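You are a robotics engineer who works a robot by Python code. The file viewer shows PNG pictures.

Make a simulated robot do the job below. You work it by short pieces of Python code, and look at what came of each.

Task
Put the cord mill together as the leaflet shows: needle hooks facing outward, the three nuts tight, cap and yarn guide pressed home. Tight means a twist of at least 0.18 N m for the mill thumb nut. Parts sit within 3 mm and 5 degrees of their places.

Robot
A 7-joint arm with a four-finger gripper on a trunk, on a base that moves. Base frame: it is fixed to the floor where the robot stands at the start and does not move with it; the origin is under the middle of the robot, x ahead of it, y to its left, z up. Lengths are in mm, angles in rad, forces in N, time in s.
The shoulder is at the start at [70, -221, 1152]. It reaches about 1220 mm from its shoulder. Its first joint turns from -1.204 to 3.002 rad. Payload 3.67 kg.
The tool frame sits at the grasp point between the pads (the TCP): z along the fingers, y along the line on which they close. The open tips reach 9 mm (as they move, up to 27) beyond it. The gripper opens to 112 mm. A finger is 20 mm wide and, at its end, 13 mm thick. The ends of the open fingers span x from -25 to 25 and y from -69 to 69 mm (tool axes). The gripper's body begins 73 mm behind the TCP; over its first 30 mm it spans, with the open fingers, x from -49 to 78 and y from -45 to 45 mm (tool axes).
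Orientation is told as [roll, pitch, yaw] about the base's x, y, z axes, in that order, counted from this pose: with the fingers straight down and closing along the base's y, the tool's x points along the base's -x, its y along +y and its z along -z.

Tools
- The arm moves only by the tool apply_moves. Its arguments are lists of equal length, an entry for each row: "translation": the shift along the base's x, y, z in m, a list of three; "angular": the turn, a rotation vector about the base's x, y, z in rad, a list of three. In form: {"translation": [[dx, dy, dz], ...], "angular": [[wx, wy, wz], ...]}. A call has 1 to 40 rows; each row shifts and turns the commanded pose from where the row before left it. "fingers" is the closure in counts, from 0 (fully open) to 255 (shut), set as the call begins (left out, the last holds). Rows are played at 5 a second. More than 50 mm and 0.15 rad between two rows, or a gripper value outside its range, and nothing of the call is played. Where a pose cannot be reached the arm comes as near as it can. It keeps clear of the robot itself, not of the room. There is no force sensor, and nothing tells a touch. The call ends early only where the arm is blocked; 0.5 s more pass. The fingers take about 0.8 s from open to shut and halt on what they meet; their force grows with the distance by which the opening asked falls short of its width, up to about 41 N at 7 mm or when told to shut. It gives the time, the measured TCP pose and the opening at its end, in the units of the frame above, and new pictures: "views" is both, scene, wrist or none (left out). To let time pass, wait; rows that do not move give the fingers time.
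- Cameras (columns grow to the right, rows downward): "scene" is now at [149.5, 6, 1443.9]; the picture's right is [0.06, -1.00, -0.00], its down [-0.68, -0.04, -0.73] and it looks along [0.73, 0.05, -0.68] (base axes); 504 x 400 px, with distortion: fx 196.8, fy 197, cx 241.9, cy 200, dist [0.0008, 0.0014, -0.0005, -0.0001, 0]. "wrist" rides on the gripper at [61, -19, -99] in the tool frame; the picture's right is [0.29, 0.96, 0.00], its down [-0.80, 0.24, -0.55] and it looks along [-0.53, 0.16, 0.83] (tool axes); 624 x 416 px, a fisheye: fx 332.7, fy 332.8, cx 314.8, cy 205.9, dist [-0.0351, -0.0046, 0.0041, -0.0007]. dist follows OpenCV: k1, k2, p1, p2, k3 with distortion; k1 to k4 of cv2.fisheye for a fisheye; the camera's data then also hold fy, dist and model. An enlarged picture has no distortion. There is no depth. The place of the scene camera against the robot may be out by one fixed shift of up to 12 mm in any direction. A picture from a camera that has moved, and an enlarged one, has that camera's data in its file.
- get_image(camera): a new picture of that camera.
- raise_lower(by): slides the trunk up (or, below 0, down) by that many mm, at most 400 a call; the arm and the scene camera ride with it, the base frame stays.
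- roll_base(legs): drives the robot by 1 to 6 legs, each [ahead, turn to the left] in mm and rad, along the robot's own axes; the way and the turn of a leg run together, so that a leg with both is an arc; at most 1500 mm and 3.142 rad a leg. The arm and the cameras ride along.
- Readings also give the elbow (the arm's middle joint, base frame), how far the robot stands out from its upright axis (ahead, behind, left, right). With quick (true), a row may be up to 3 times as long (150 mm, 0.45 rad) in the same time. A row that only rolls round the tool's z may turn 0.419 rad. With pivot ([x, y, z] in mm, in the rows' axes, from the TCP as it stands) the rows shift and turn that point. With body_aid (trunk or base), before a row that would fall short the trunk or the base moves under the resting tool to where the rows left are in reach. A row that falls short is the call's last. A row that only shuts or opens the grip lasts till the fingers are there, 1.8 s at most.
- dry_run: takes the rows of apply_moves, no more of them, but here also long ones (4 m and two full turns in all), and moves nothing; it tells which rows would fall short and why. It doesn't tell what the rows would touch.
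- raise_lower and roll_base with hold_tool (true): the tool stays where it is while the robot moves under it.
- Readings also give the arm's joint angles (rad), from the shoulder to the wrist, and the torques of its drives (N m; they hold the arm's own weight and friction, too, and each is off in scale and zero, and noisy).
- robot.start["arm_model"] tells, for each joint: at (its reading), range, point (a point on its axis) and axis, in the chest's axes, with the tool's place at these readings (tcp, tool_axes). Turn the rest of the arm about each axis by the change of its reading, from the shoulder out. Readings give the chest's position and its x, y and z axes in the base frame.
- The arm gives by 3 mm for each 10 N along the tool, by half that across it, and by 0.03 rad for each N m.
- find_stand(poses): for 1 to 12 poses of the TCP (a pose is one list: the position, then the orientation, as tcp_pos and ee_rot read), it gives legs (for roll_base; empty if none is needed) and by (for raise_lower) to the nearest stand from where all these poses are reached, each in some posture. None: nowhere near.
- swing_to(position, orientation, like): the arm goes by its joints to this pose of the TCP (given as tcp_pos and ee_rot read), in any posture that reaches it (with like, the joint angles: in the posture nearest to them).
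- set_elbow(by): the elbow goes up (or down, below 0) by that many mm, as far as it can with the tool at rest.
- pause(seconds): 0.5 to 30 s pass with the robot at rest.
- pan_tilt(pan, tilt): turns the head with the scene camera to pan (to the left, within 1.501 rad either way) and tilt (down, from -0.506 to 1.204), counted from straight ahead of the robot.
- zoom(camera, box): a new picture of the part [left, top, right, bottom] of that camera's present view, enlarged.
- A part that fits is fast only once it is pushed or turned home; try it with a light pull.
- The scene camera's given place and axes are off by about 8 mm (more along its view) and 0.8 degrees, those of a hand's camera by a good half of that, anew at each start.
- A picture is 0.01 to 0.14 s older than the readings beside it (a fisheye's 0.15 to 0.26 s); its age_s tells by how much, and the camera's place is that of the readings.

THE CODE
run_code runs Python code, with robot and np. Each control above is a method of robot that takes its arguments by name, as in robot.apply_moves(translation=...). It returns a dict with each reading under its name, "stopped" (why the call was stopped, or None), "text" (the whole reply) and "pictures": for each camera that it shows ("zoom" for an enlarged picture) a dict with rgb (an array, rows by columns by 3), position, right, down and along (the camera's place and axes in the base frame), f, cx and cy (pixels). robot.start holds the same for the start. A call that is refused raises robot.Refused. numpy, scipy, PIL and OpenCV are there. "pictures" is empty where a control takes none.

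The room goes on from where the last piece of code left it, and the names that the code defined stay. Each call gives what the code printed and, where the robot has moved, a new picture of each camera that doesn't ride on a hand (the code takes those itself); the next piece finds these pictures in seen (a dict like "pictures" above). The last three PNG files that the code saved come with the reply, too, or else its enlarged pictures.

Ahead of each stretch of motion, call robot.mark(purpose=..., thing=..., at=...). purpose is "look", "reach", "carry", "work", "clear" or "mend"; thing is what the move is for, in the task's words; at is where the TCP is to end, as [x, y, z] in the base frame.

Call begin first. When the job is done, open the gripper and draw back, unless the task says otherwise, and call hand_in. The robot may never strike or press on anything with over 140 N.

Request:
begin()

```text
The code runs in /workdir/runs/start0.
time_s: 0.0
tcp_pos: [333.6, 287.7, 1150.7]
ee_rot: [0.0, -0.002, -0.003]
grip_width: 112.0
joint angles: [2.112, -0.056, 1.679, 1.97, 2.098, 1.429, -1.122]
joint torques: [30.67, 12.68, 16.21, -7.7, -0.31, -0.03, -0.14]
elbow: [509.8, -154.0, 1421.7]
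trunk travel left (down, up): [-600.0, 240.0]
robot x, y, heading: [-1.0, -0.2, -0.004]
stands out: [608.0, 280.0, 366.0, 300.0]
chest position: [-0.3, -0.5, 1151.7]
chest axes: [[1.0, 0.0, -0.0002], [0.0, 1.0, 0.0001], [0.0002, -0.0001, 1.0]]
head pan, tilt: [0.061, 0.747]
at 0 s; pictures: scene
```

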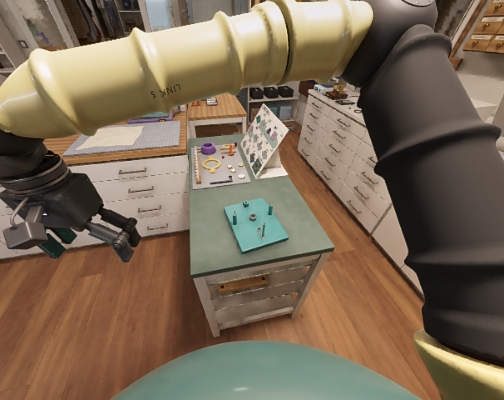

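```python
import numpy as np, cv2
from PIL import Image
print(robot.start.keys())
for k,v in robot.start.items():
    if k not in ('pictures','text'): print(k,v)
p=robot.start['pictures']['scene']
print({k:v for k,v in p.items() if k!='rgb'})
def save(p,n):
    Image.fromarray(p['rgb']).save(n)
for n,b in [('a',[180,95,310,195]),('b',[210,185,300,260]),('c',[235,100,295,185])]:
    r=robot.zoom(camera='scene',box=b)
    save(r['pictures']['zoom'],n+'.png')
    print(r['pictures']['zoom']['rgb'].shape,{k:v for k,v in r['pictures']['zoom'].items() if k!='rgb'})
```

```text
dict_keys(['stopped', 'text', 'time_s', 'tcp_pos', 'ee_rot', 'grip_width', 'joint angles', 'joint torques', 'elbow', 'trunk travel left (down, up)', 'robot x, y, heading', 'stands out', 'chest position', 'chest axes', 'head pan, tilt', 'pictures', 'arm_model'])
stopped None
time_s 0.0
tcp_pos [333.6, 287.7, 1150.7]
ee_rot [0.0, -0.002, -0.003]
grip_width 112.0
joint angles [2.112, -0.056, 1.679, 1.97, 2.098, 1.429, -1.122]
joint torques [30.67, 12.68, 16.21, -7.7, -0.31, -0.03, -0.14]
elbow [509.8, -154.0, 1421.7]
trunk travel left (down, up) [-600.0, 240.0]
robot x, y, heading [-1.0, -0.2, -0.004]
stands out [608.0, 280.0, 366.0, 300.0]
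chest position [-0.3, -0.5, 1151.7]
chest axes [[1.0, 0.0, -0.0002], [0.0, 1.0, 0.0001], [0.0002, -0.0001, 1.0]]
head pan, tilt [0.061, 0.747]
arm_model {'at': [2.11132, -0.05568, 1.67883, 1.97135, 2.09719, 1.42873, -1.12172], 'range': [[-1.15192, 2.96706], [-0.40143, 2.56563], [-2.56563, 2.56563], [0.03491, 2.51327], [-2.86234, 2.86234], [-2.00713, 2.00713], [-3.00197, 3.00197]], 'point': [[69.8, -136.1, 0.1], [69.8, -221.4, 0.1], [203.4, -212.7, 80.3], [511.2, -156.1, 269.7], [472.7, -3.0, 266.1], [332.8, 288.2, 219.9], [332.9, 288.2, 164.9]], 'axis': [[0.0, -1.0, 0.0001], [0.5147, -0.0001, -0.8574], [0.856, 0.0557, 0.5139], [-0.5066, -0.1076, 0.8555], [-0.4286, 0.8923, -0.1416], [-0.9014, -0.4331, -0.001], [0.0009, 0.0004, -1.0]], 'slides': [False, False, False, False, False, False, False], 'tcp': [333.0, 288.3, -1.6], 'tool_axes': [[-1.0, 0.0012, -0.0009], [0.0012, 1.0, 0.0004], [0.0009, 0.0004, -1.0]]}
{'position': array([ 149.5,    6. , 1443.9]), 'right': array([ 6.160e-02, -9.981e-01, -1.000e-04]), 'down': array([-0.6783, -0.0418, -0.7336]), 'along': array([ 0.7322,  0.0453, -0.6796]), 'f': 196.8, 'cx': 241.9, 'cy': 200.0, 'fy': 197.0, 'dist': array([ 0.0008,  0.0014, -0.0005, -0.0001,  0.    ]), 'model': 'radial', 'age_s': 0.087}
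(396, 504, 3) {'position': array([ 149.5,    6. , 1443.9]), 'right': array([ 6.160e-02, -9.981e-01, -1.000e-04]), 'down': array([-0.6783, -0.0418, -0.7336]), 'along': array([ 0.7322,  0.0453, -0.6796]), 'f': 763.0, 'cx': 239.9, 'cy': 410.5, 'age_s': 0.087}
(396, 504, 3) {'position': array([ 149.5,    6. , 1443.9]), 'right': array([ 6.160e-02, -9.981e-01, -1.000e-04]), 'down': array([-0.6783, -0.0418, -0.7336]), 'along': array([ 0.7322,  0.0453, -0.6796]), 'f': 1038.3, 'cx': 182.8, 'cy': 78.8, 'age_s': 0.087}
(396, 504, 3) {'position': array([ 149.5,    6. , 1443.9]), 'right': array([ 6.160e-02, -9.981e-01, -1.000e-04]), 'down': array([-0.6783, -0.0418, -0.7336]), 'along': array([ 0.7322,  0.0453, -0.6796]), 'f': 917.2, 'cx': 144.2, 'cy': 465.1, 'age_s': 0.087}
at 0 s; pictures: a.png, b.png, c.png
```

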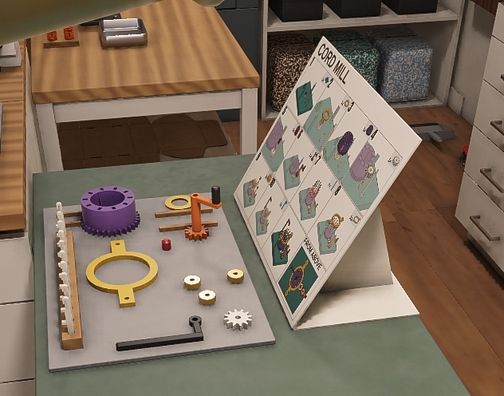

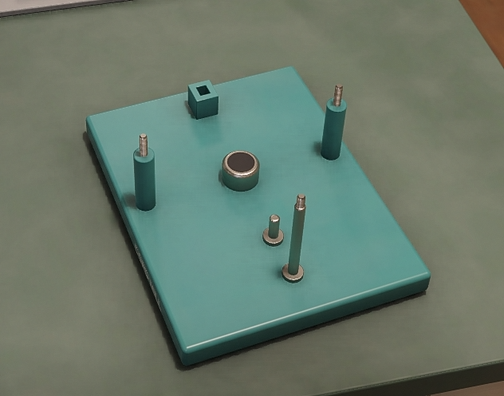

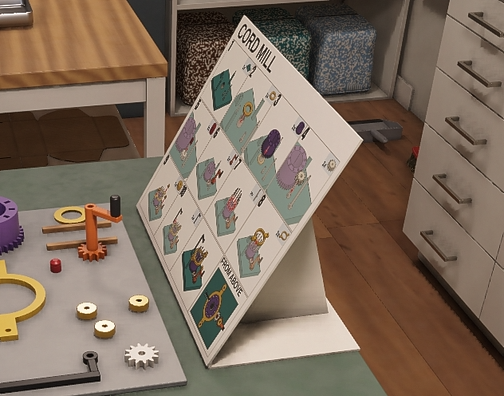

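```python
def Z(box,n,cam='scene'):
    r=robot.zoom(camera=cam,box=box); p=r['pictures']['zoom']; save(p,n+'.png'); return p
pa=Z([185,130,255,195],'a')
pb=Z([235,100,295,150],'b')
pc=Z([0,60,330,350],'c')
```

```text
at 0 s; pictures: a.png, b.png, c.png
```

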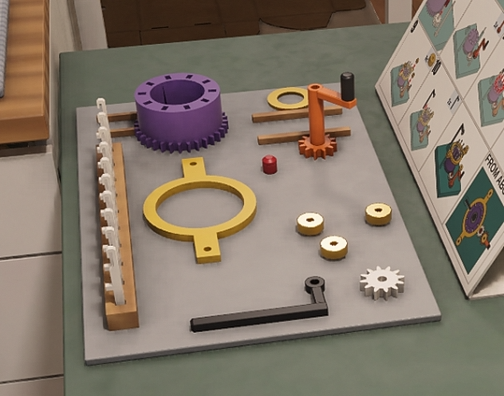

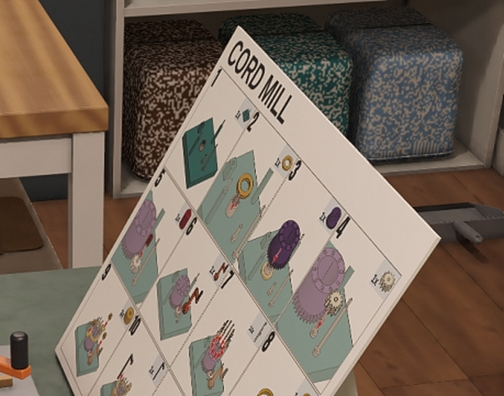

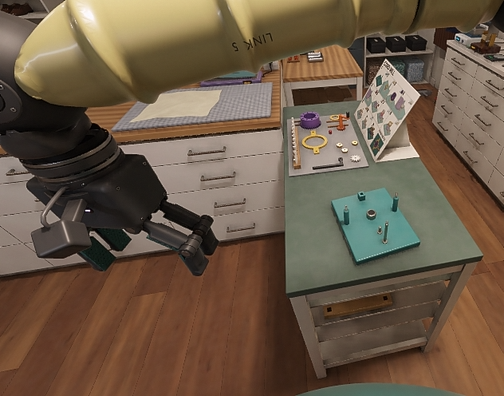

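```python
def ray(p,u,v):
    fx=p['f']; fy=p.get('fy',fx)
    x=(u-p['cx'])/fx; y=(v-p['cy'])/fy
    if 'dist' in p and p['dist'] is not None:
        K=np.array([[fx,0,p['cx']],[0,fy,p['cy']],[0,0,1.]])
        pt=np.array([[[u,v]]],float)
        if p.get('model')=='fisheye':
            x,y=cv2.fisheye.undistortPoints(pt,K,np.array(p['dist'],float))[0,0]
        else:
            x,y=cv2.undistortPoints(pt,K,np.array(p['dist'],float))[0,0]
    d=np.array(p['right'])*x+np.array(p['down'])*y+np.array(p['along'])
    return np.array(p['position'],float),d/np.linalg.norm(d)
def onz(p,u,v,z):
    o,d=ray(p,u,v); return o+d*(z-o[2])/d[2]
def proj(p,X):
    X=np.atleast_2d(np.array(X,float))-np.array(p['position'])
    c=np.stack([X@p['right'],X@p['down'],X@p['along']],1)
    fx=p['f']; fy=p.get('fy',fx)
    K=np.array([[fx,0,p['cx']],[0,fy,p['cy']],[0,0,1.]])
    if 'dist' in p and p['dist'] is not None:
        if p.get('model')=='fisheye':
            return cv2.fisheye.projectPoints(c.reshape(-1,1,3),np.zeros(3),np.zeros(3),K,np.array(p['dist'],float))[0].reshape(-1,2)
        return cv2.projectPoints(c,np.zeros(3),np.zeros(3),K,np.array(p['dist'],float))[0].reshape(-1,2)
    return np.stack([c[:,0]/c[:,2]*fx+p['cx'],c[:,1]/c[:,2]*fy+p['cy']],1)
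np.set_printoptions(precision=1,suppress=True,linewidth=160)
print('foot L',onz(pc,321,378,0),'foot R',onz(pc,428,351,0))
for z in [600,700,750,800,850,900]:
    print(z,'FL',onz(pc,287,293,z),'FR',onz(pc,482,255,z),'BL',onz(pc,283,108,z),'base',onz(pc,371,213,z))
print('cab foot',onz(pc,284,234,0),onz(pc,0,276,0))
p1=Z([170,225,350,345],'a')
p2=Z([280,60,504,330],'b')
p3=Z([0,90,260,300],'c')
```

```text
foot L [455.  184.1   0. ] foot R [ 594.8 -312.1    0. ]
600 FL [553.1 257.9 600. ] FR [ 740.6 -419.9  600. ] BL [1866.8  618.9  600. ] base [923.8  -8.9 600. ]
700 FL [505.2 228.1 700. ] FR [ 670.6 -369.4  700. ] BL [1663.3  546.3  700. ] base [832.1  -7.1 700. ]
750 FL [481.3 213.2 750. ] FR [ 635.5 -344.2  750. ] BL [1561.6  510.   750. ] base [786.2  -6.3 750. ]
800 FL [457.4 198.2 800. ] FR [ 600.5 -318.9  800. ] BL [1459.8  473.6  800. ] base [740.3  -5.4 800. ]
850 FL [433.5 183.3 850. ] FR [ 565.5 -293.7  850. ] BL [1358.1  437.3  850. ] base [694.4  -4.5 850. ]
900 FL [409.6 168.4 900. ] FR [ 530.5 -268.5  900. ] BL [1256.3  401.   900. ] base [648.5  -3.6 900. ]
cab foot [1247.3  560.8    0. ] [ 839. 2149.    0.]
at 0 s; pictures: a.png, b.png, c.png
```

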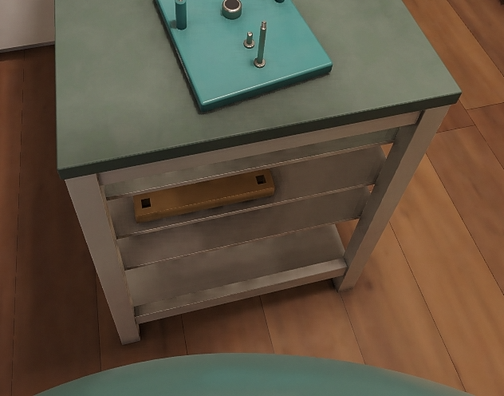

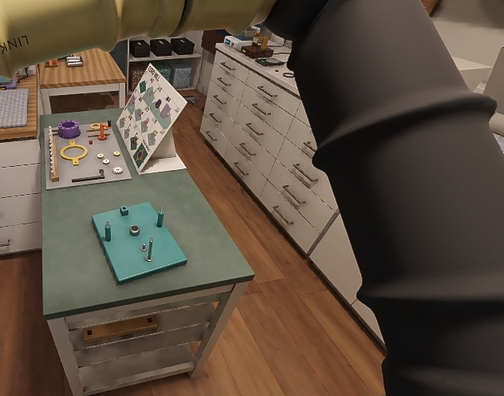

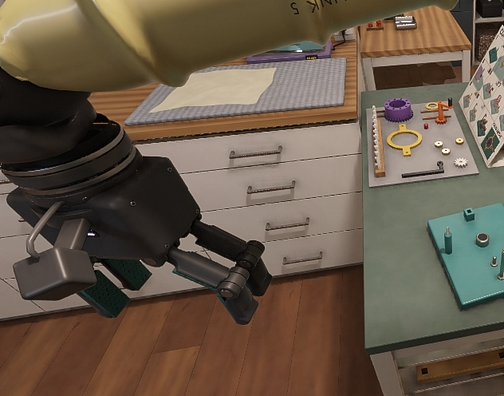

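```python
zt=830
FL=onz(pc,287,293,zt);BL=onz(pc,283,108,zt);FR=onz(pc,482,255,zt)
print(FL,BL,FR)
a=np.arctan2(*(BL-FL)[1::-1]); print(np.degrees(a), np.degrees(np.arctan2(*(FR-FL)[1::-1])))
U=np.array([np.cos(a),np.sin(a),0]);V=np.array([-np.sin(a),np.cos(a),0])
uv=lambda X:np.array([X@U,X@V,X[2]])
for n,(pp,u,v) in dict(trayFL=(pa,85,362),trayFR=(pa,440,318),trayBL=(pa,77,108),trayBR=(pa,345,85),crank=(pa,318,152),leaf0=(pa,466,298),hub=(pc,371,215),b1=(pc,357,263),b2=(pc,420,243),b3=(pc,331,200),b4=(pc,385,188)).items():
    print(n,uv(onz(pp,u,v,zt+5)))
print(uv(FL),uv(BL),uv(FR),uv(onz(pc,284,234,0)))
for z in (850,900,950):print('cab top',uv(onz(pc,280,126,z)),uv(onz(pc,120,142,z)))
def sim(legs,s=(0,0,0)):
    x,y,h=s;P=[]
    for d,t in legs:
        for i in range(50):
            h+=t/100;x+=d/50*np.cos(h);y+=d/50*np.sin(h);h+=t/100;P.append((x,y,h))
    return np.array(P)
from scipy.optimize import least_squares
goal=U*930+V*440;hg=a-np.pi/2
def mk(q): return [[0,q[0]],[q[1],q[2]],[260,hg-q[0]-q[2]]]
def res(q):
    P=sim(mk(q));return [P[-1,0]-goal[0],P[-1,1]-goal[1],(q[0]-1.45)*1000]
q=least_squares(res,[1.45,1100,-1.4]).x;legs=mk(q);print(legs,goal,hg)
P=sim(legs)
uu=P[:,:2]@U[:2];vv=P[:,:2]@V[:2]
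du=np.maximum(FL@U-uu,0);dv=np.maximum(vv-FL@V,0);print('min clear',np.hypot(du,dv).min(), 'max v',vv.max(),'max u',uu.max())
for i in range(50,150,10):print(round(uu[i]),round(vv[i]),round(np.degrees(P[i,2]-a)),round(np.hypot(du,dv)[i]))
ps=robot.get_image(camera='scene')['pictures']['scene']
im=cv2.resize(ps['rgb'],None,fx=2,fy=2)
for x,y,h in P[50::12]:
    c=np.array([[x+290*np.cos(t),y+290*np.sin(t),0] for t in np.linspace(0,6.28,60)])
    for s in proj(ps,c):
        if abs(s).max()<2000: cv2.circle(im,(int(s[0]*2),int(s[1]*2)),1,(0,255,0),-1)
Image.fromarray(im).save('a.png')
```

```text
[443.1 189.3 830. ] [1398.8  451.9  830. ] [ 579.5 -303.8  830. ]
15.36303054892389 -74.5344317009228
trayFL [910.8  49.2 835. ]
trayFR [ 908.3 -239.7  835. ]
trayBL [1334.3   47.   835. ]
trayBR [1327.  -236.8  835. ]
crank [1193.8 -185.1  835. ]
leaf0 [ 930.5 -267.7  835. ]
hub [ 673.7 -190.2  835. ]
b1 [ 519.8 -114.2  835. ]
b2 [ 545.7 -297.   835. ]
b3 [762.7 -80.3 835. ]
b4 [ 782.3 -266.1  835. ]
[477.4  65.1 830. ] [1468.5   65.1  830. ] [ 478.3 -446.5  830. ] [1351.3  210.3    0. ]
cab top [1250.7   76.5  850. ] [1252.2  709.1  850. ]
cab top [1157.7   67.2  900. ] [1159.   646.5  900. ]
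cab top [1064.7   57.9  950. ] [1065.9  584.   950. ]
[[0, np.float64(1.45)], [np.float64(1004.1430406816887), np.float64(-1.0389144859767232)], [260, np.float64(-1.7137463746549797)]] [780.2 670.7   0. ] -1.302660860631703
min clear 366.4031582132502 max v 591.719228305567 max u 930.0000000000007
8 19 67 470
106 193 55 393
239 344 43 367
399 464 31 406
581 548 19 483
762 591 6 526
813 588 -13 522
861 567 -33 502
899 532 -53 467
923 486 -72 421
at 0 s; pictures: a.png
```

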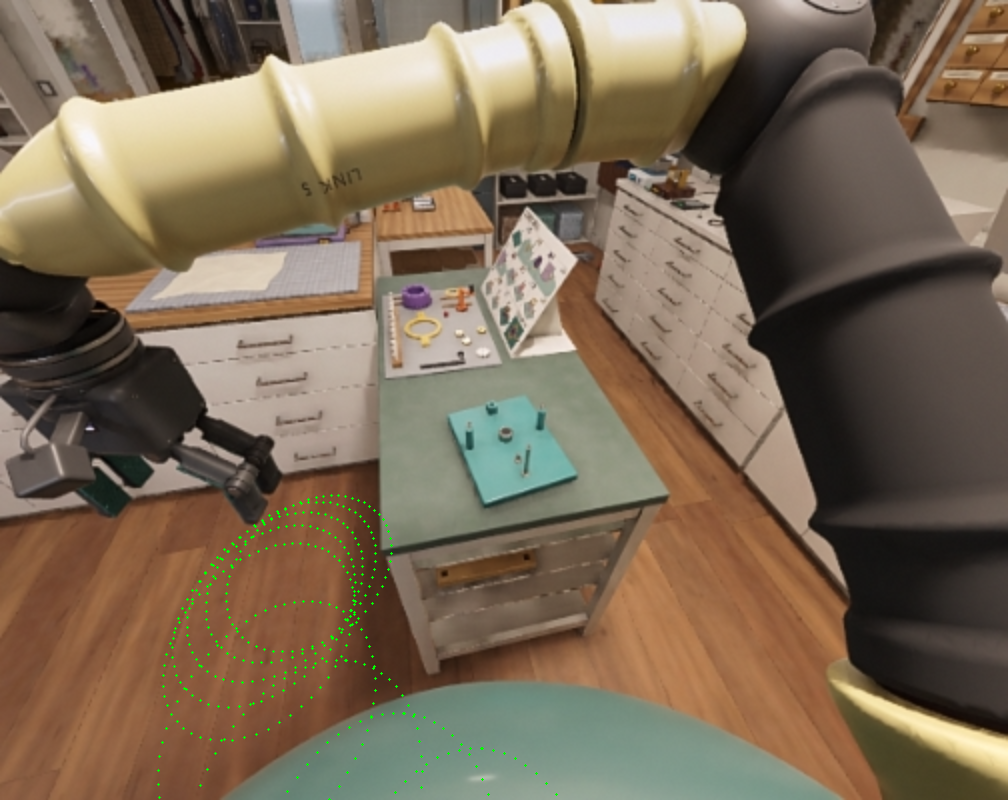

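```python
robot.mark(purpose="look",thing="way to the table's long side",at=[333.6,287.7,1150.7])
r=robot.pan_tilt(pan=1.35,tilt=0.75)
ps=r['pictures']['scene']
goal=U*890+V*440
def res(q):
    P=sim(mk(q));return [P[-1,0]-goal[0],P[-1,1]-goal[1],(q[0]-1.5)*1000]
q=least_squares(res,[1.45,1100,-1.4]).x;legs=mk(q);print(legs,goal,hg)
P=sim(legs)
uu=P[:,:2]@U[:2];vv=P[:,:2]@V[:2]
du=np.maximum(FL@U-uu,0);dv=np.maximum(vv-FL@V,0);print('min clear',np.hypot(du,dv).min(), 'max v',vv.max(),'max u',uu.max())
im=cv2.resize(ps['rgb'],None,fx=2,fy=2)
for x,y,h in P[50::12]:
    c=np.array([[x+290*np.cos(t),y+290*np.sin(t),0] for t in np.linspace(0,6.28,60)])
    for s in proj(ps,c):
        if abs(s).max()<2000: cv2.circle(im,(int(s[0]*2),int(s[1]*2)),1,(0,255,0),-1)
Image.fromarray(im).save('a.png')
```

```text
[[0, np.float64(1.5)], [np.float64(975.331625545255), np.float64(-1.08622100686489)], [260, np.float64(-1.716439853766813)]] [741.6 660.1   0. ] -1.302660860631703
min clear 374.87854188672634 max v 591.4785089828144 max u 889.9999999999991
at 2 s; pictures: scene, a.png
```

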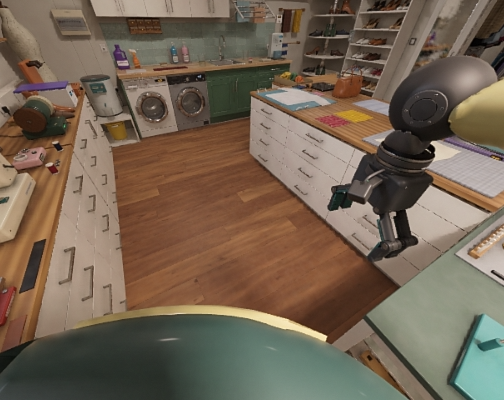

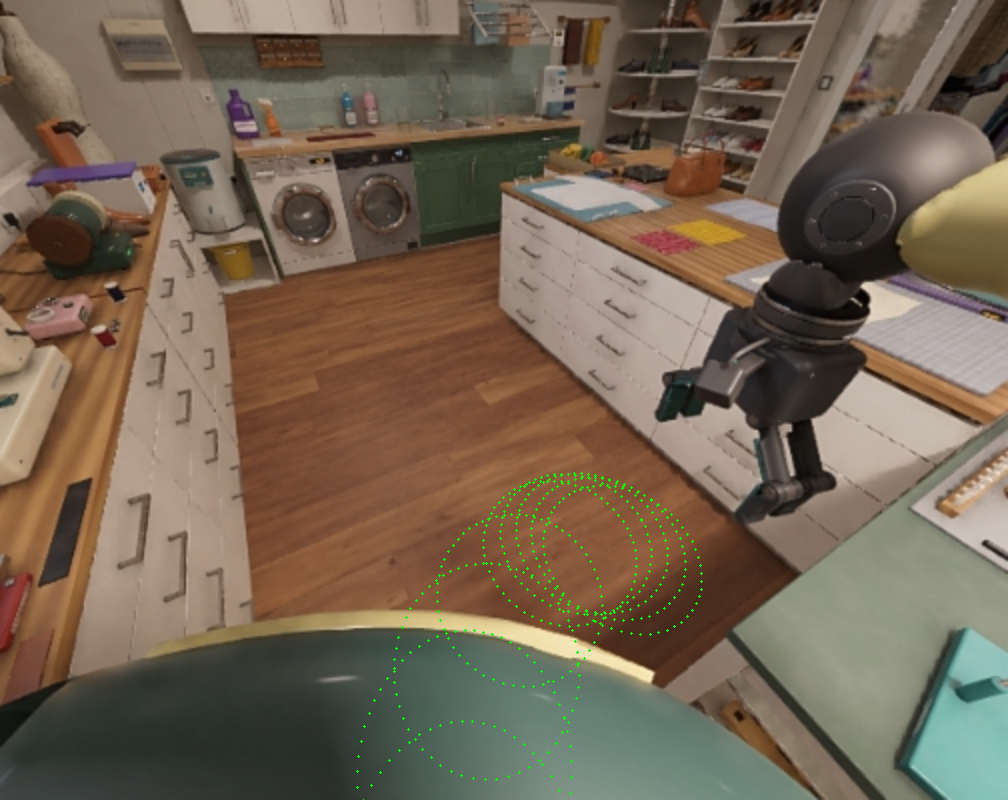

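```python
for u,v in [(126,305),(117,200),(112,150)]: print('foot',uv(onz(ps,u,v,0)))
for u,v in [(35,335),(62,200),(80,110)]: print('top',uv(onz(ps,u,v,850)),uv(onz(ps,u,v,900)))
print('machine',uv(onz(ps,35,178,900)),uv(onz(ps,14,236,900)))
for u,v in [(250,153),(326,220),(398,286)]: print('foot2',uv(onz(ps,u,v,0)))
# hand in table coordinates at end of first turn
h=1.5
for pt in ([334,288],[273,366],[608,-154]):
    w=np.array([pt[0]*np.cos(h)-pt[1]*np.sin(h),pt[0]*np.sin(h)+pt[1]*np.cos(h),0]);print(uv(w))
```

```text
foot [-370.3  885.8    0. ]
foot [-359.  2073.6    0. ]
foot [-356.  3298.3    0. ]
top [-305.8  440.1  850. ] [-272.   409.3  900. ]
top [-305.2 1010.3  850. ] [-271.5  931.5  900. ]
top [-300.8 2299.   850. ] [-267.4 2111.6  900. ]
machine [-397.2 1166.2  900. ] [-392.4  794.   900. ]
foot2 [1398.2 2263.5    0. ]
foot2 [1410.8  804.9    0. ]
foot2 [1397.7   87.6    0. ]
[-160.6  410.8    0. ]
[-254.4  379.2    0. ]
[347.4 522.2   0. ]
at 2 s; pictures: none, as the robot has not moved
```

```python
def mk(q): return [[60,q[0]],[q[1],q[2]],[270,hg-q[0]-q[2]]]
goal=U*900+V*440
def res(q):
    P=sim(mk(q));return [P[-1,0]-goal[0],P[-1,1]-goal[1],(q[0]-1.68)*1000]
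q=least_squares(res,[1.6,1000,-1.4]).x;legs=[[float(a_),float(b_)] for a_,b_ in mk(q)];print(legs)
P=sim(legs)
uu=P[:,:2]@U[:2];vv=P[:,:2]@V[:2]
du=np.maximum(FL@U-uu,0);dv=np.maximum(vv-FL@V,0);mc=np.hypot(du,dv).min();print('min clear',mc, 'max v',vv.max(),'max u',uu.max(),'min u',uu.min())
def show(r):
    print({k:r[k] for k in ('stopped','time_s','tcp_pos','ee_rot','grip_width','joint angles','elbow') if k in r})
if mc>355:
    R0=np.array([[np.cos(hg),-np.sin(hg)],[np.sin(hg),np.cos(hg)]])
    e=goal[:2]+R0@np.array([334,288])
    robot.mark(purpose="reach",thing="cord mill parts on the table",at=[float(e[0]),float(e[1]),1150.])
    r=robot.roll_base(legs=legs);print(r['text'])
    r=robot.pan_tilt(pan=0.0,tilt=0.85);print(r['text'])
```

```text
[[60.0, 1.68], [977.293626450021, -1.4110268666807775], [270.0, -1.5716339939509254]]
min clear 374.8785418867252 max v 611.8027363739751 max u 899.9999999999999 min u 1.1622973898156417
time_s: 14.7
tcp_pos: [1123.2, 404.4, 1149.6]
ee_rot: [0.002, 0.0, -1.308]
grip_width: 112.0
joint angles: [2.11, -0.054, 1.679, 1.972, 2.098, 1.429, -1.122]
joint torques: [32.45, 12.14, 17.4, -7.98, -0.24, 0.0, 0.02]
elbow: [740.5, 117.9, 1422.5]
trunk travel left (down, up): [-600.0, 240.0]
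robot x, y, heading: [758.1, 653.0, -1.302]
stands out: [609.0, 280.0, 366.0, 300.0]
chest position: [759.0, 651.9, 1151.8]
chest axes: [[0.2617, -0.9652, -0.0001], [0.9652, 0.2617, 0.0001], [0.0, -0.0001, 1.0]]
head pan, tilt: [1.347, 0.75]
cut short: leg 2, 3
time_s: 16.6
tcp_pos: [1123.2, 404.3, 1149.5]
ee_rot: [0.001, 0.0, -1.308]
grip_width: 112.0
joint angles: [2.11, -0.054, 1.679, 1.972, 2.096, 1.429, -1.122]
joint torques: [30.85, 12.81, 17.19, -8.64, -0.2, -0.02, -0.22]
elbow: [740.5, 117.9, 1422.5]
trunk travel left (down, up): [-600.0, 240.0]
robot x, y, heading: [758.1, 653.0, -1.302]
stands out: [608.0, 280.0, 366.0, 300.0]
chest position: [759.0, 651.8, 1151.8]
chest axes: [[0.2616, -0.9652, -0.0002], [0.9652, 0.2616, 0.0001], [0.0, -0.0002, 1.0]]
head pan, tilt: [0.0, 0.85]
at 17 s; pictures: scene
```

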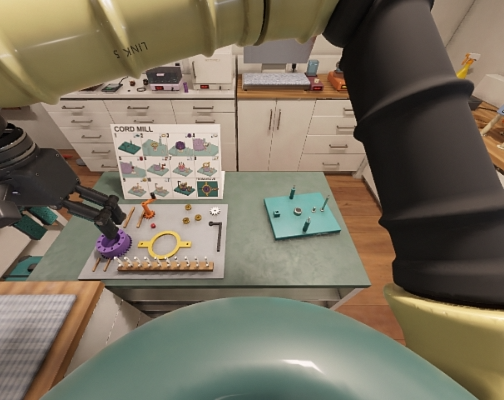

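```python
print(r['stopped'])
def up(p,n,k=2):
    Image.fromarray(cv2.resize(p['rgb'],None,fx=k,fy=k,interpolation=cv2.INTER_CUBIC)).save(n+'.png')
def Z(box,n=None,cam='scene',k=2):
    r=robot.zoom(camera=cam,box=[int(b) for b in box]); p=r['pictures']['zoom']
    if n: up(p,n,k)
    return p
p1=Z([108,120,226,202],'a')
p2=Z([110,128,170,178],'b')
p3=Z([164,128,224,178],'c')
print(p1['f'],p2['f'])
```

```text
None
840.9 1560.9
at 17 s; pictures: a.png, b.png, c.png
```

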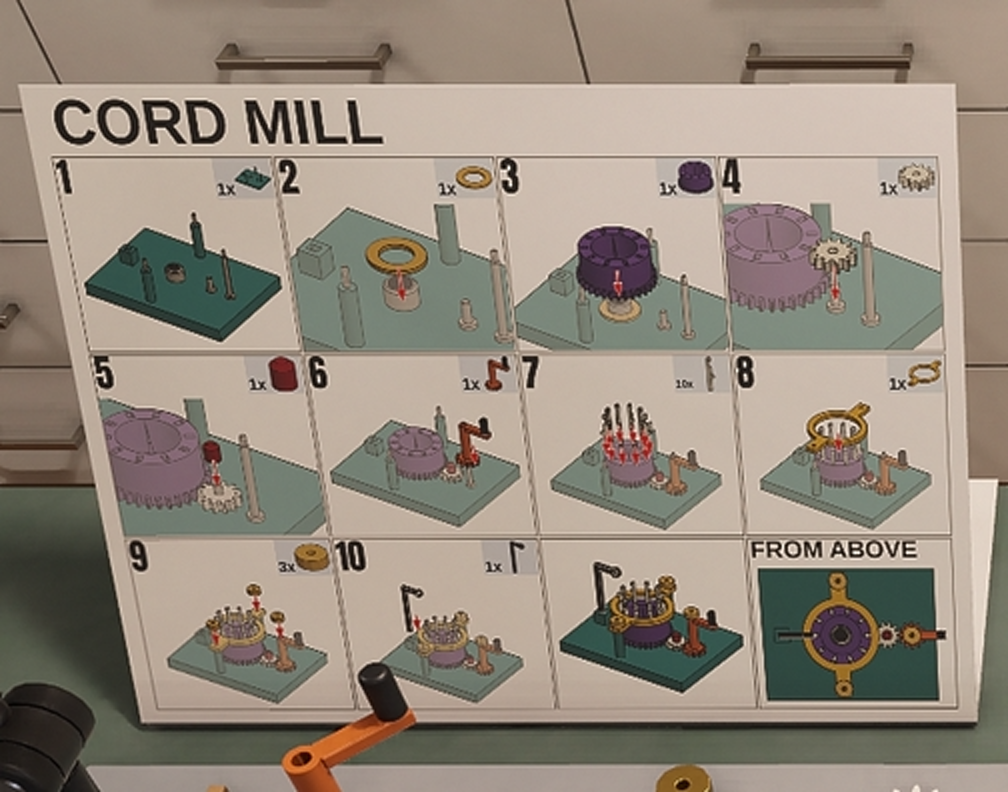

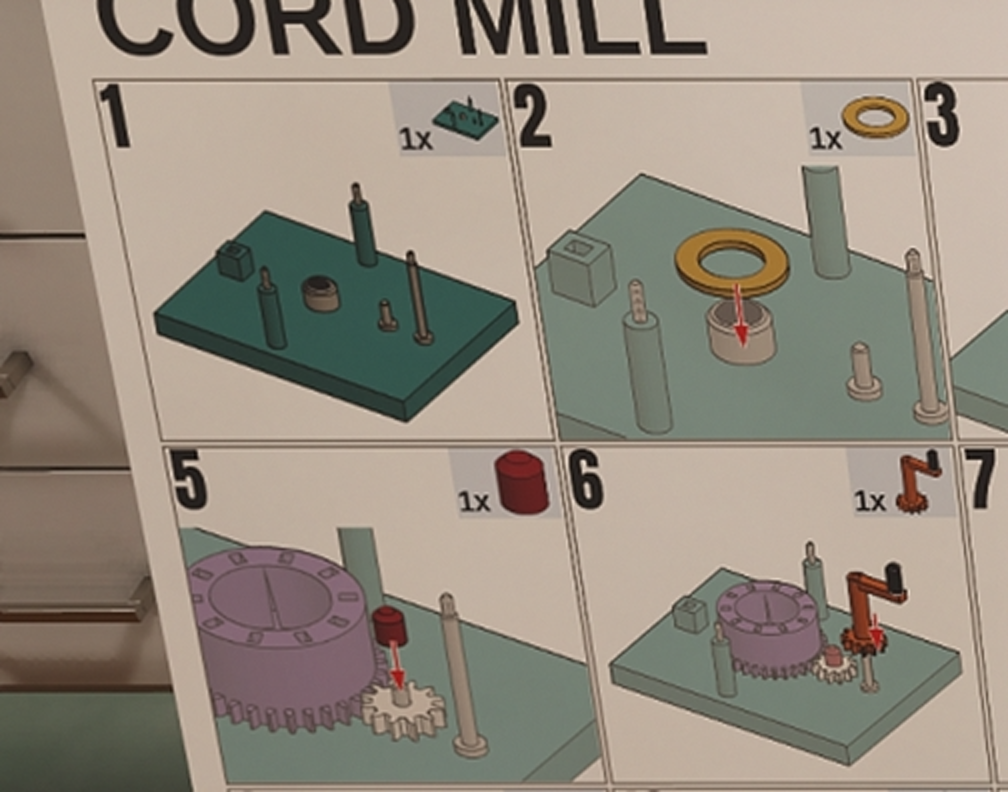

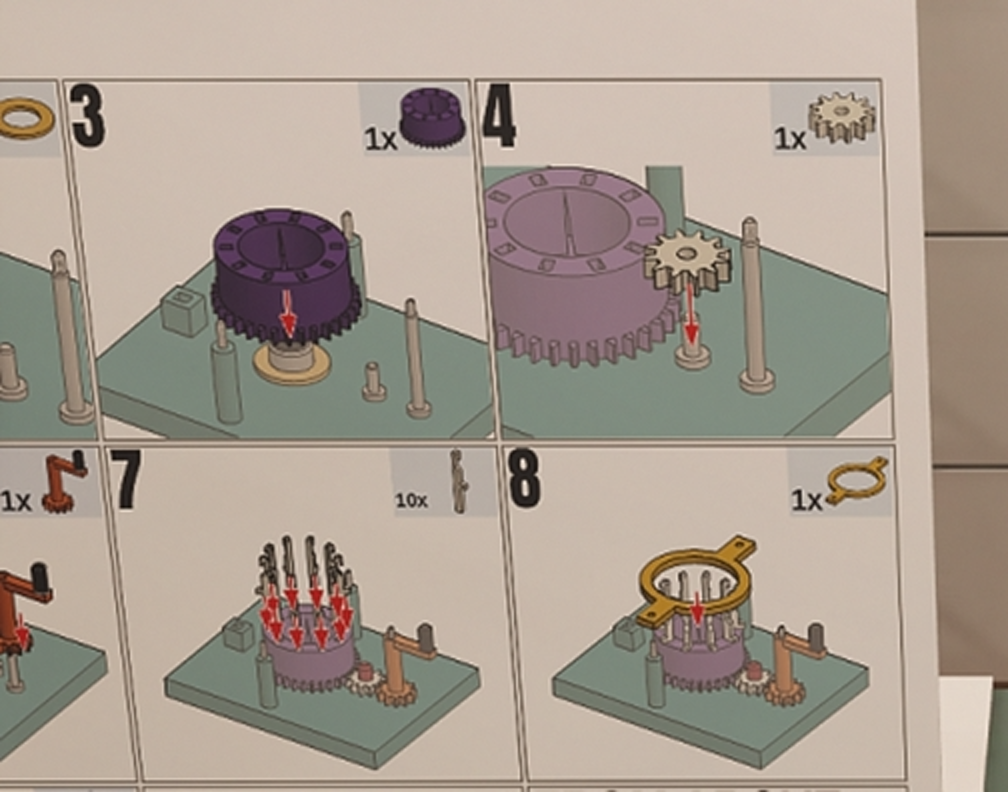

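```python
p1=Z([118,174,174,204],'a')
p2=Z([168,174,224,204],'b')
p3=Z([166,156,222,186],'c')
print(p1['f'],p1['rgb'].shape)
```

```text
1773.1 (396, 504, 3)
at 17 s; pictures: a.png, b.png, c.png
```

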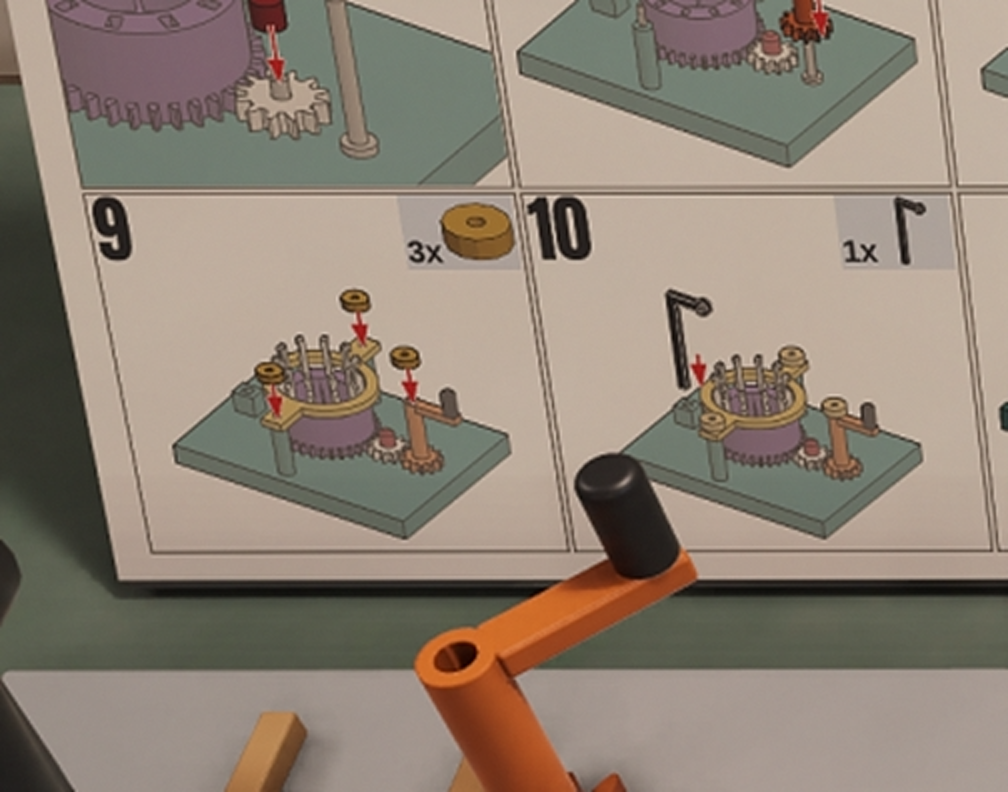

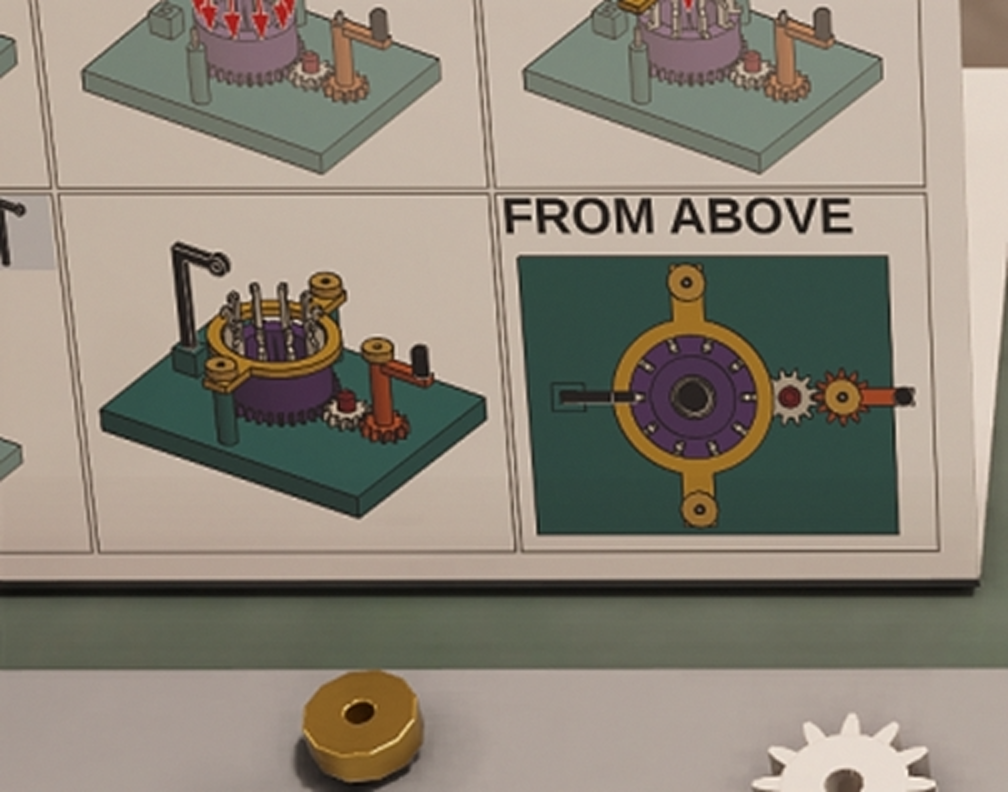

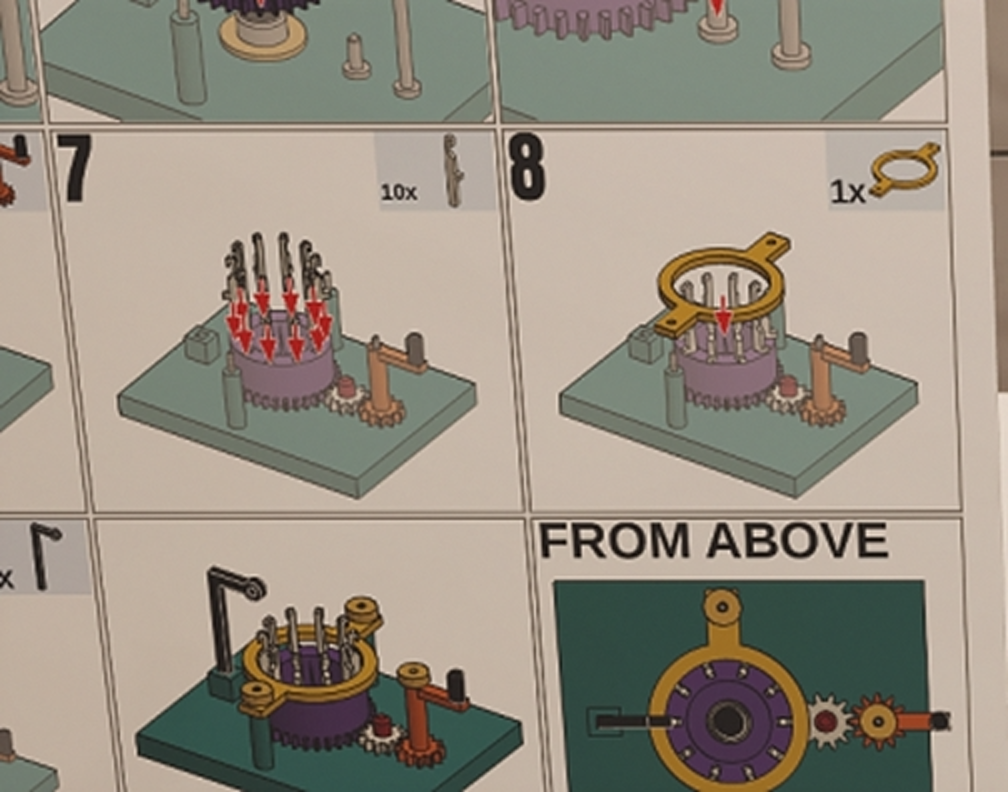

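```python
pt1=Z([85,196,165,280],'a')
pt2=Z([150,196,230,280],'b')
pb1=Z([260,180,345,245],'c')
```

```text
at 17 s; pictures: a.png, b.png, c.png
```

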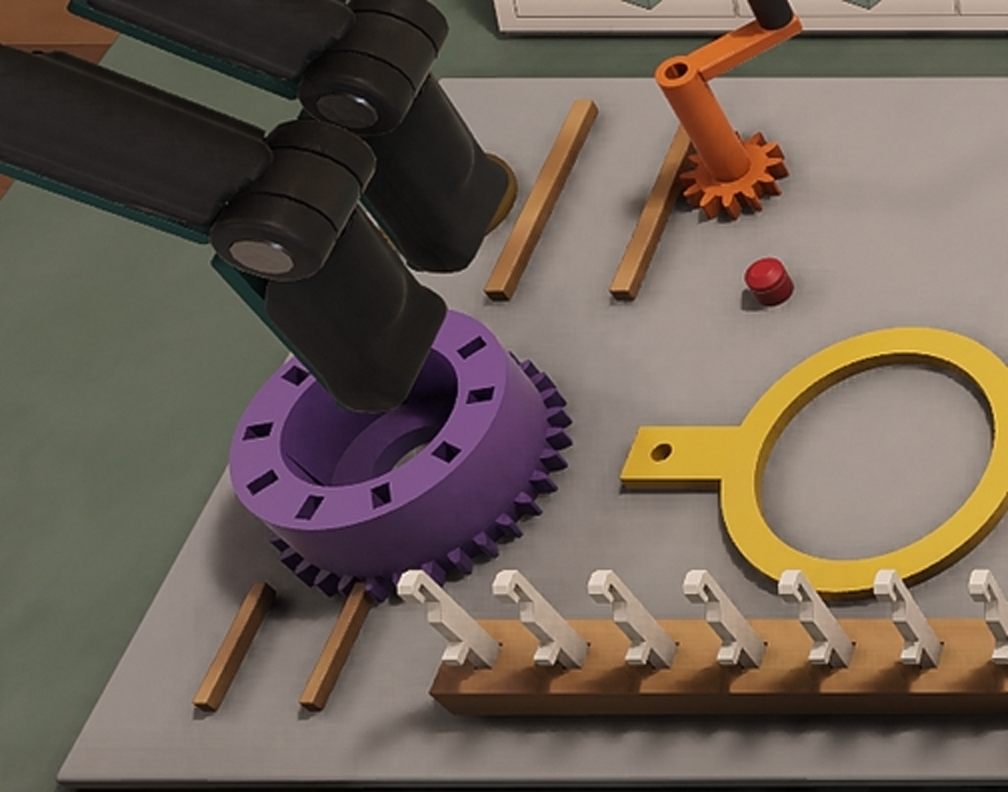

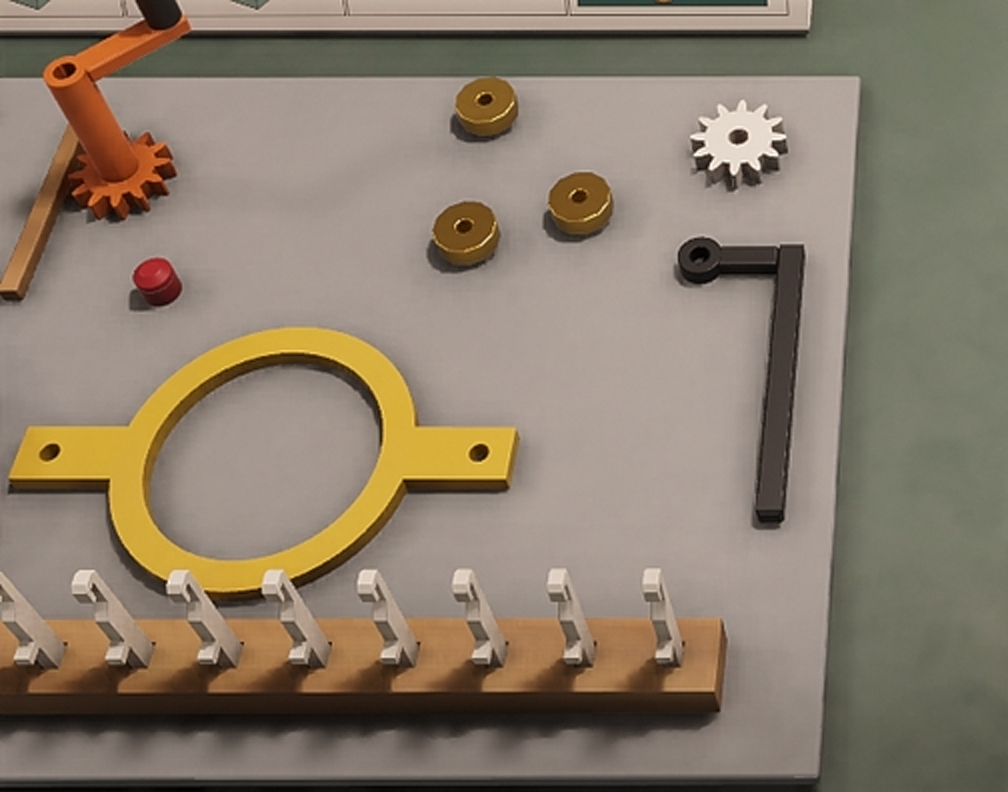

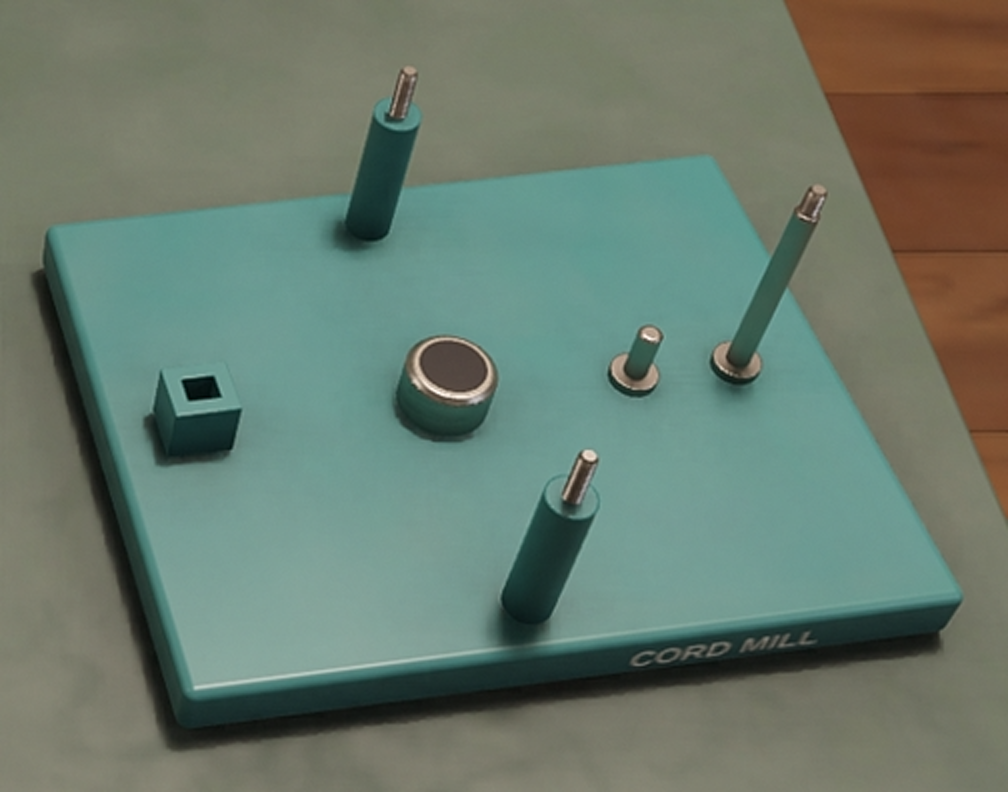

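```python
rw=robot.get_image(camera='wrist');w0=rw['pictures']['wrist'];up(w0,'a')
print({k:v for k,v in w0.items() if k!='rgb'})
print(rw.keys())
s0=robot.get_image(camera='scene')['pictures']['scene']
np.set_printoptions(precision=4)
print({k:v for k,v in s0.items() if k!='rgb'})
print(w0['right'],w0['down'],w0['along'])
np.set_printoptions(precision=1)
import os;print(os.getcwd(),os.listdir('.'))
```

```text
{'position': array([1091.3,  458.3, 1251.3]), 'right': array([0.8, 0.5, 0. ]), 'down': array([ 0.4, -0.7,  0.6]), 'along': array([ 0.3, -0.5, -0.8]), 'f': 332.7, 'cx': 314.8, 'cy': 205.9, 'fy': 332.8, 'dist': array([-0., -0.,  0., -0.]), 'model': 'fisheye', 'age_s': 0.194}
dict_keys(['stopped', 'text', 'taken', 'pictures'])
{'position': array([ 795.6,  512.9, 1433.9]), 'right': array([-0.9652, -0.2616, -0.0001]), 'down': array([-0.1966,  0.7256, -0.6594]), 'along': array([ 0.1725, -0.6364, -0.7518]), 'f': 196.8, 'cx': 241.9, 'cy': 200.0, 'fy': 197.0, 'dist': array([ 0.0008,  0.0014, -0.0005, -0.0001,  0.    ]), 'model': 'radial', 'age_s': 0.093}
[0.8496 0.5274 0.0007] [ 0.4384 -0.7071  0.5548] [ 0.2932 -0.471  -0.832 ]
/workdir/runs/start0 ['now.json', '.link', '.new', 'a.png', '.mark', 'c.png', '.shown', 'printed.txt', 'pics', 'b.png']
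at 17 s; pictures: a.png
```

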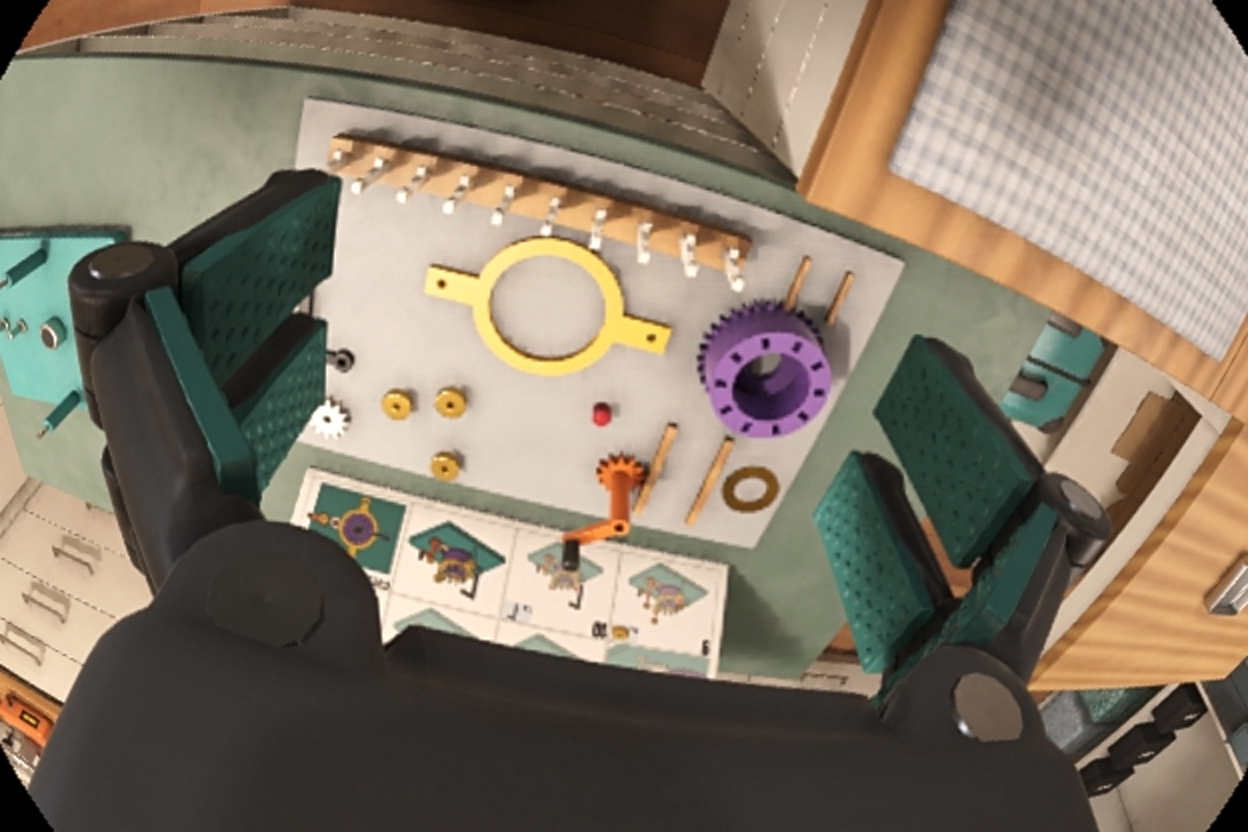

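```python
print(rw['text']);print(rw['taken'])
LIB=r'''
import numpy as np, cv2, pickle, os
from PIL import Image
from scipy.spatial.transform import Rotation as Rot
from scipy.optimize import least_squares
from scipy.ndimage import map_coordinates, gaussian_filter
np.set_printoptions(precision=2,suppress=True,linewidth=170)
# work frame W: robot's stand, X ahead, Y left
HG=-1.3027; OW=np.array([758.1,653.0,0.])
def Rz(a): return Rot.from_rotvec([0,0,a]).as_matrix()
def Ry(a): return Rot.from_rotvec([0,a,0]).as_matrix()
def Rx(a): return Rot.from_rotvec([a,0,0]).as_matrix()
RW=Rz(HG)
def toW(p): return RW.T@(np.array(p,float)-OW)
def toB(p): return RW@np.array(p,float)+OW
T0=np.diag([-1.,1,-1])
def eeR(e): return RW.T@Rot.from_euler('xyz',e).as_matrix()@T0   # tool axes (columns) in W
def down(yaw): return Rz(yaw)@T0
def yawof(R): 
    M=R@T0; return np.arctan2(M[1,0],M[0,0])
rad=np.radians; deg=np.degrees
def camW(p):
    c=dict(p); c['o']=toW(p['position'])
    M=RW.T@np.stack([p['right'],p['down'],p['along']],1)
    u,s,vt=np.linalg.svd(M); c['R0']=u@vt; c['o0']=c['o'].copy(); c['R']=c['R0'].copy()
    return c
def cray(c,u,v):
    fx=c['f']; fy=c.get('fy',fx)
    x=(u-c['cx'])/fx; y=(v-c['cy'])/fy
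    if c.get('dist') is not None:
        K=np.array([[fx,0,c['cx']],[0,fy,c['cy']],[0,0,1.]]); pt=np.array([[[u,v]]],float)
        f=cv2.fisheye.undistortPoints if c.get('model')=='fisheye' else cv2.undistortPoints
        x,y=f(pt,K,np.array(c['dist'],float))[0,0]
    d=c['R']@np.array([x,y,1.]); return c['o'],d/np.linalg.norm(d)
def conz(c,u,v,z):
    o,d=cray(c,u,v); return o+d*(z-o[2])/d[2]
def cproj(c,X,o=None,R=None):
    o=c['o'] if o is None else o; R=c['R'] if R is None else R
    q=(np.atleast_2d(np.array(X,float))-o)@R
    fx=c['f']; fy=c.get('fy',fx)
    x=q[:,0]/q[:,2]; y=q[:,1]/q[:,2]
    if c.get('dist') is not None:
        k=c['dist']
        if c.get('model')=='fisheye':
            rr=np.hypot(q[:,0],q[:,1])+1e-12; t=np.arctan2(rr,q[:,2]); td=t*(1+k[0]*t**2+k[1]*t**4+k[2]*t**6+k[3]*t**8)
            x=q[:,0]/rr*td; y=q[:,1]/rr*td
        else:
            r2=x*x+y*y; s=1+k[0]*r2+k[1]*r2**2+k[4]*r2**3
            x,y=x*s+2*k[2]*x*y+k[3]*(r2+2*x*x), y*s+k[2]*(r2+2*y*y)+2*k[3]*x*y
    return np.stack([x*fx+c['cx'],y*fy+c['cy']],1)
def tri(obs):
    A=np.zeros((3,3));b=np.zeros(3)
    for c,u,v in obs:
        o,d=cray(c,u,v); M=np.eye(3)-np.outer(d,d); A+=M;b+=M@o
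    X=np.linalg.solve(A,b)
    return X,[float(np.round(np.linalg.norm(np.cross(X-cray(c,u,v)[0],cray(c,u,v)[1])),2)) for c,u,v in obs]
def view(c,n,curves=(),k=2,pts=(),gam=1.0,crop=None):
    im=c['rgb']
    if gam!=1: im=(255*(im/255.)**gam).astype(np.uint8)
    x0=y0=0
    if crop is not None: x0,y0,x1,y1=crop; im=im[y0:y1,x0:x1]
    im=np.ascontiguousarray(cv2.resize(im,None,fx=k,fy=k,interpolation=cv2.INTER_CUBIC))
    cols=[(0,255,0),(255,0,0),(0,160,255),(255,0,255),(255,255,0),(0,255,255)]
    for i,cu in enumerate(curves):
        s=(cproj(c,cu)-[x0,y0]+.5)*k-.5
        for a in s:
            if np.abs(a).max()<5000: cv2.circle(im,(int(round(a[0]*16)),int(round(a[1]*16))),14,cols[i%6],-1,cv2.LINE_AA,4)
    for a in pts:
        a=(np.array(a)-[x0,y0]+.5)*k-.5; cv2.drawMarker(im,(int(round(a[0])),int(round(a[1]))),(255,0,0),cv2.MARKER_CROSS,7,1)
    if n: Image.fromarray(im).save(n+'.png')
    return im
def sheet(ims,n,cols=2):
    h=max(i.shape[0] for i in ims);w=max(i.shape[1] for i in ims);rows=(len(ims)+cols-1)//cols
    S=np.zeros((rows*h,cols*w,3),np.uint8)
    for j,i in enumerate(ims): S[j//cols*h:j//cols*h+i.shape[0],j%cols*w:j%cols*w+i.shape[1]]=i
    Image.fromarray(S).save(n+'.png')
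def circ(c,r,n=60,a0=0,a1=360,R=None):
    t=np.radians(np.linspace(a0,a1,n,endpoint=(a1-a0)<360)); P=np.stack([r*np.cos(t),r*np.sin(t),0*t],1)
    if R is not None: P=P@R.T
    return P+np.array(c,float)
def seg(a,b,n=15): return np.linspace(np.array(a,float),np.array(b,float),n)
'''
open('lib.py','w').write(LIB);exec(LIB)
ST=dict(r=r)
def pose(r=None):
    r=r or ST['r']; return toW(r['tcp_pos']),eeR(r['ee_rot'])
print(pose(),deg(yawof(pose()[1])))
def shot(cam='wrist',box=None):
    rr=robot.get_image(camera=cam) if box is None else robot.zoom(camera=cam,box=[float(b) for b in box])
    c=camW(list(rr['pictures'].values())[0]); c['cam']=cam; c['p'],c['Rt']=pose(); c['gw']=ST['r']['grip_width']; c['t']=ST['r']['time_s']
    return c
W0=shot();S0=shot('scene')
p,Rt=pose();print('cam in tool',Rt.T@(W0['o']-p));np.set_printoptions(precision=4);print(Rt.T@W0['R']);np.set_printoptions(precision=2)
fL=shot('wrist',[60,70,200,260]);view(fL,'a',gam=0.6)
fR=shot('wrist',[395,155,565,350]);view(fR,'b',gam=0.6)
fS=shot('scene',[0,120,140,250]);view(fS,'c',gam=0.6)
print(fL['rgb'].shape,fL['f'],fL['cx'],fL['cy'],fL['R']-W0['R'])
```

```text
taken

(array([ 336.53,  286.18, 1149.5 ]), array([[-1.  ,  0.01,  0.  ],
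       [ 0.01,  1.  ,  0.  ],
       [ 0.  ,  0.  , -1.  ]])) -0.3036676314193393
cam in tool [  60.43  -16.67 -101.82]
[[ 0.2886 -0.7967 -0.531 ]
 [ 0.9575  0.2402  0.1599]
 [ 0.0002 -0.5546  0.8321]]
(624, 624, 3) 779.8 881.6 456.6 [[0. 0. 0.]
 [0. 0. 0.]
 [0. 0. 0.]]
at 17 s; pictures: a.png, b.png, c.png
```

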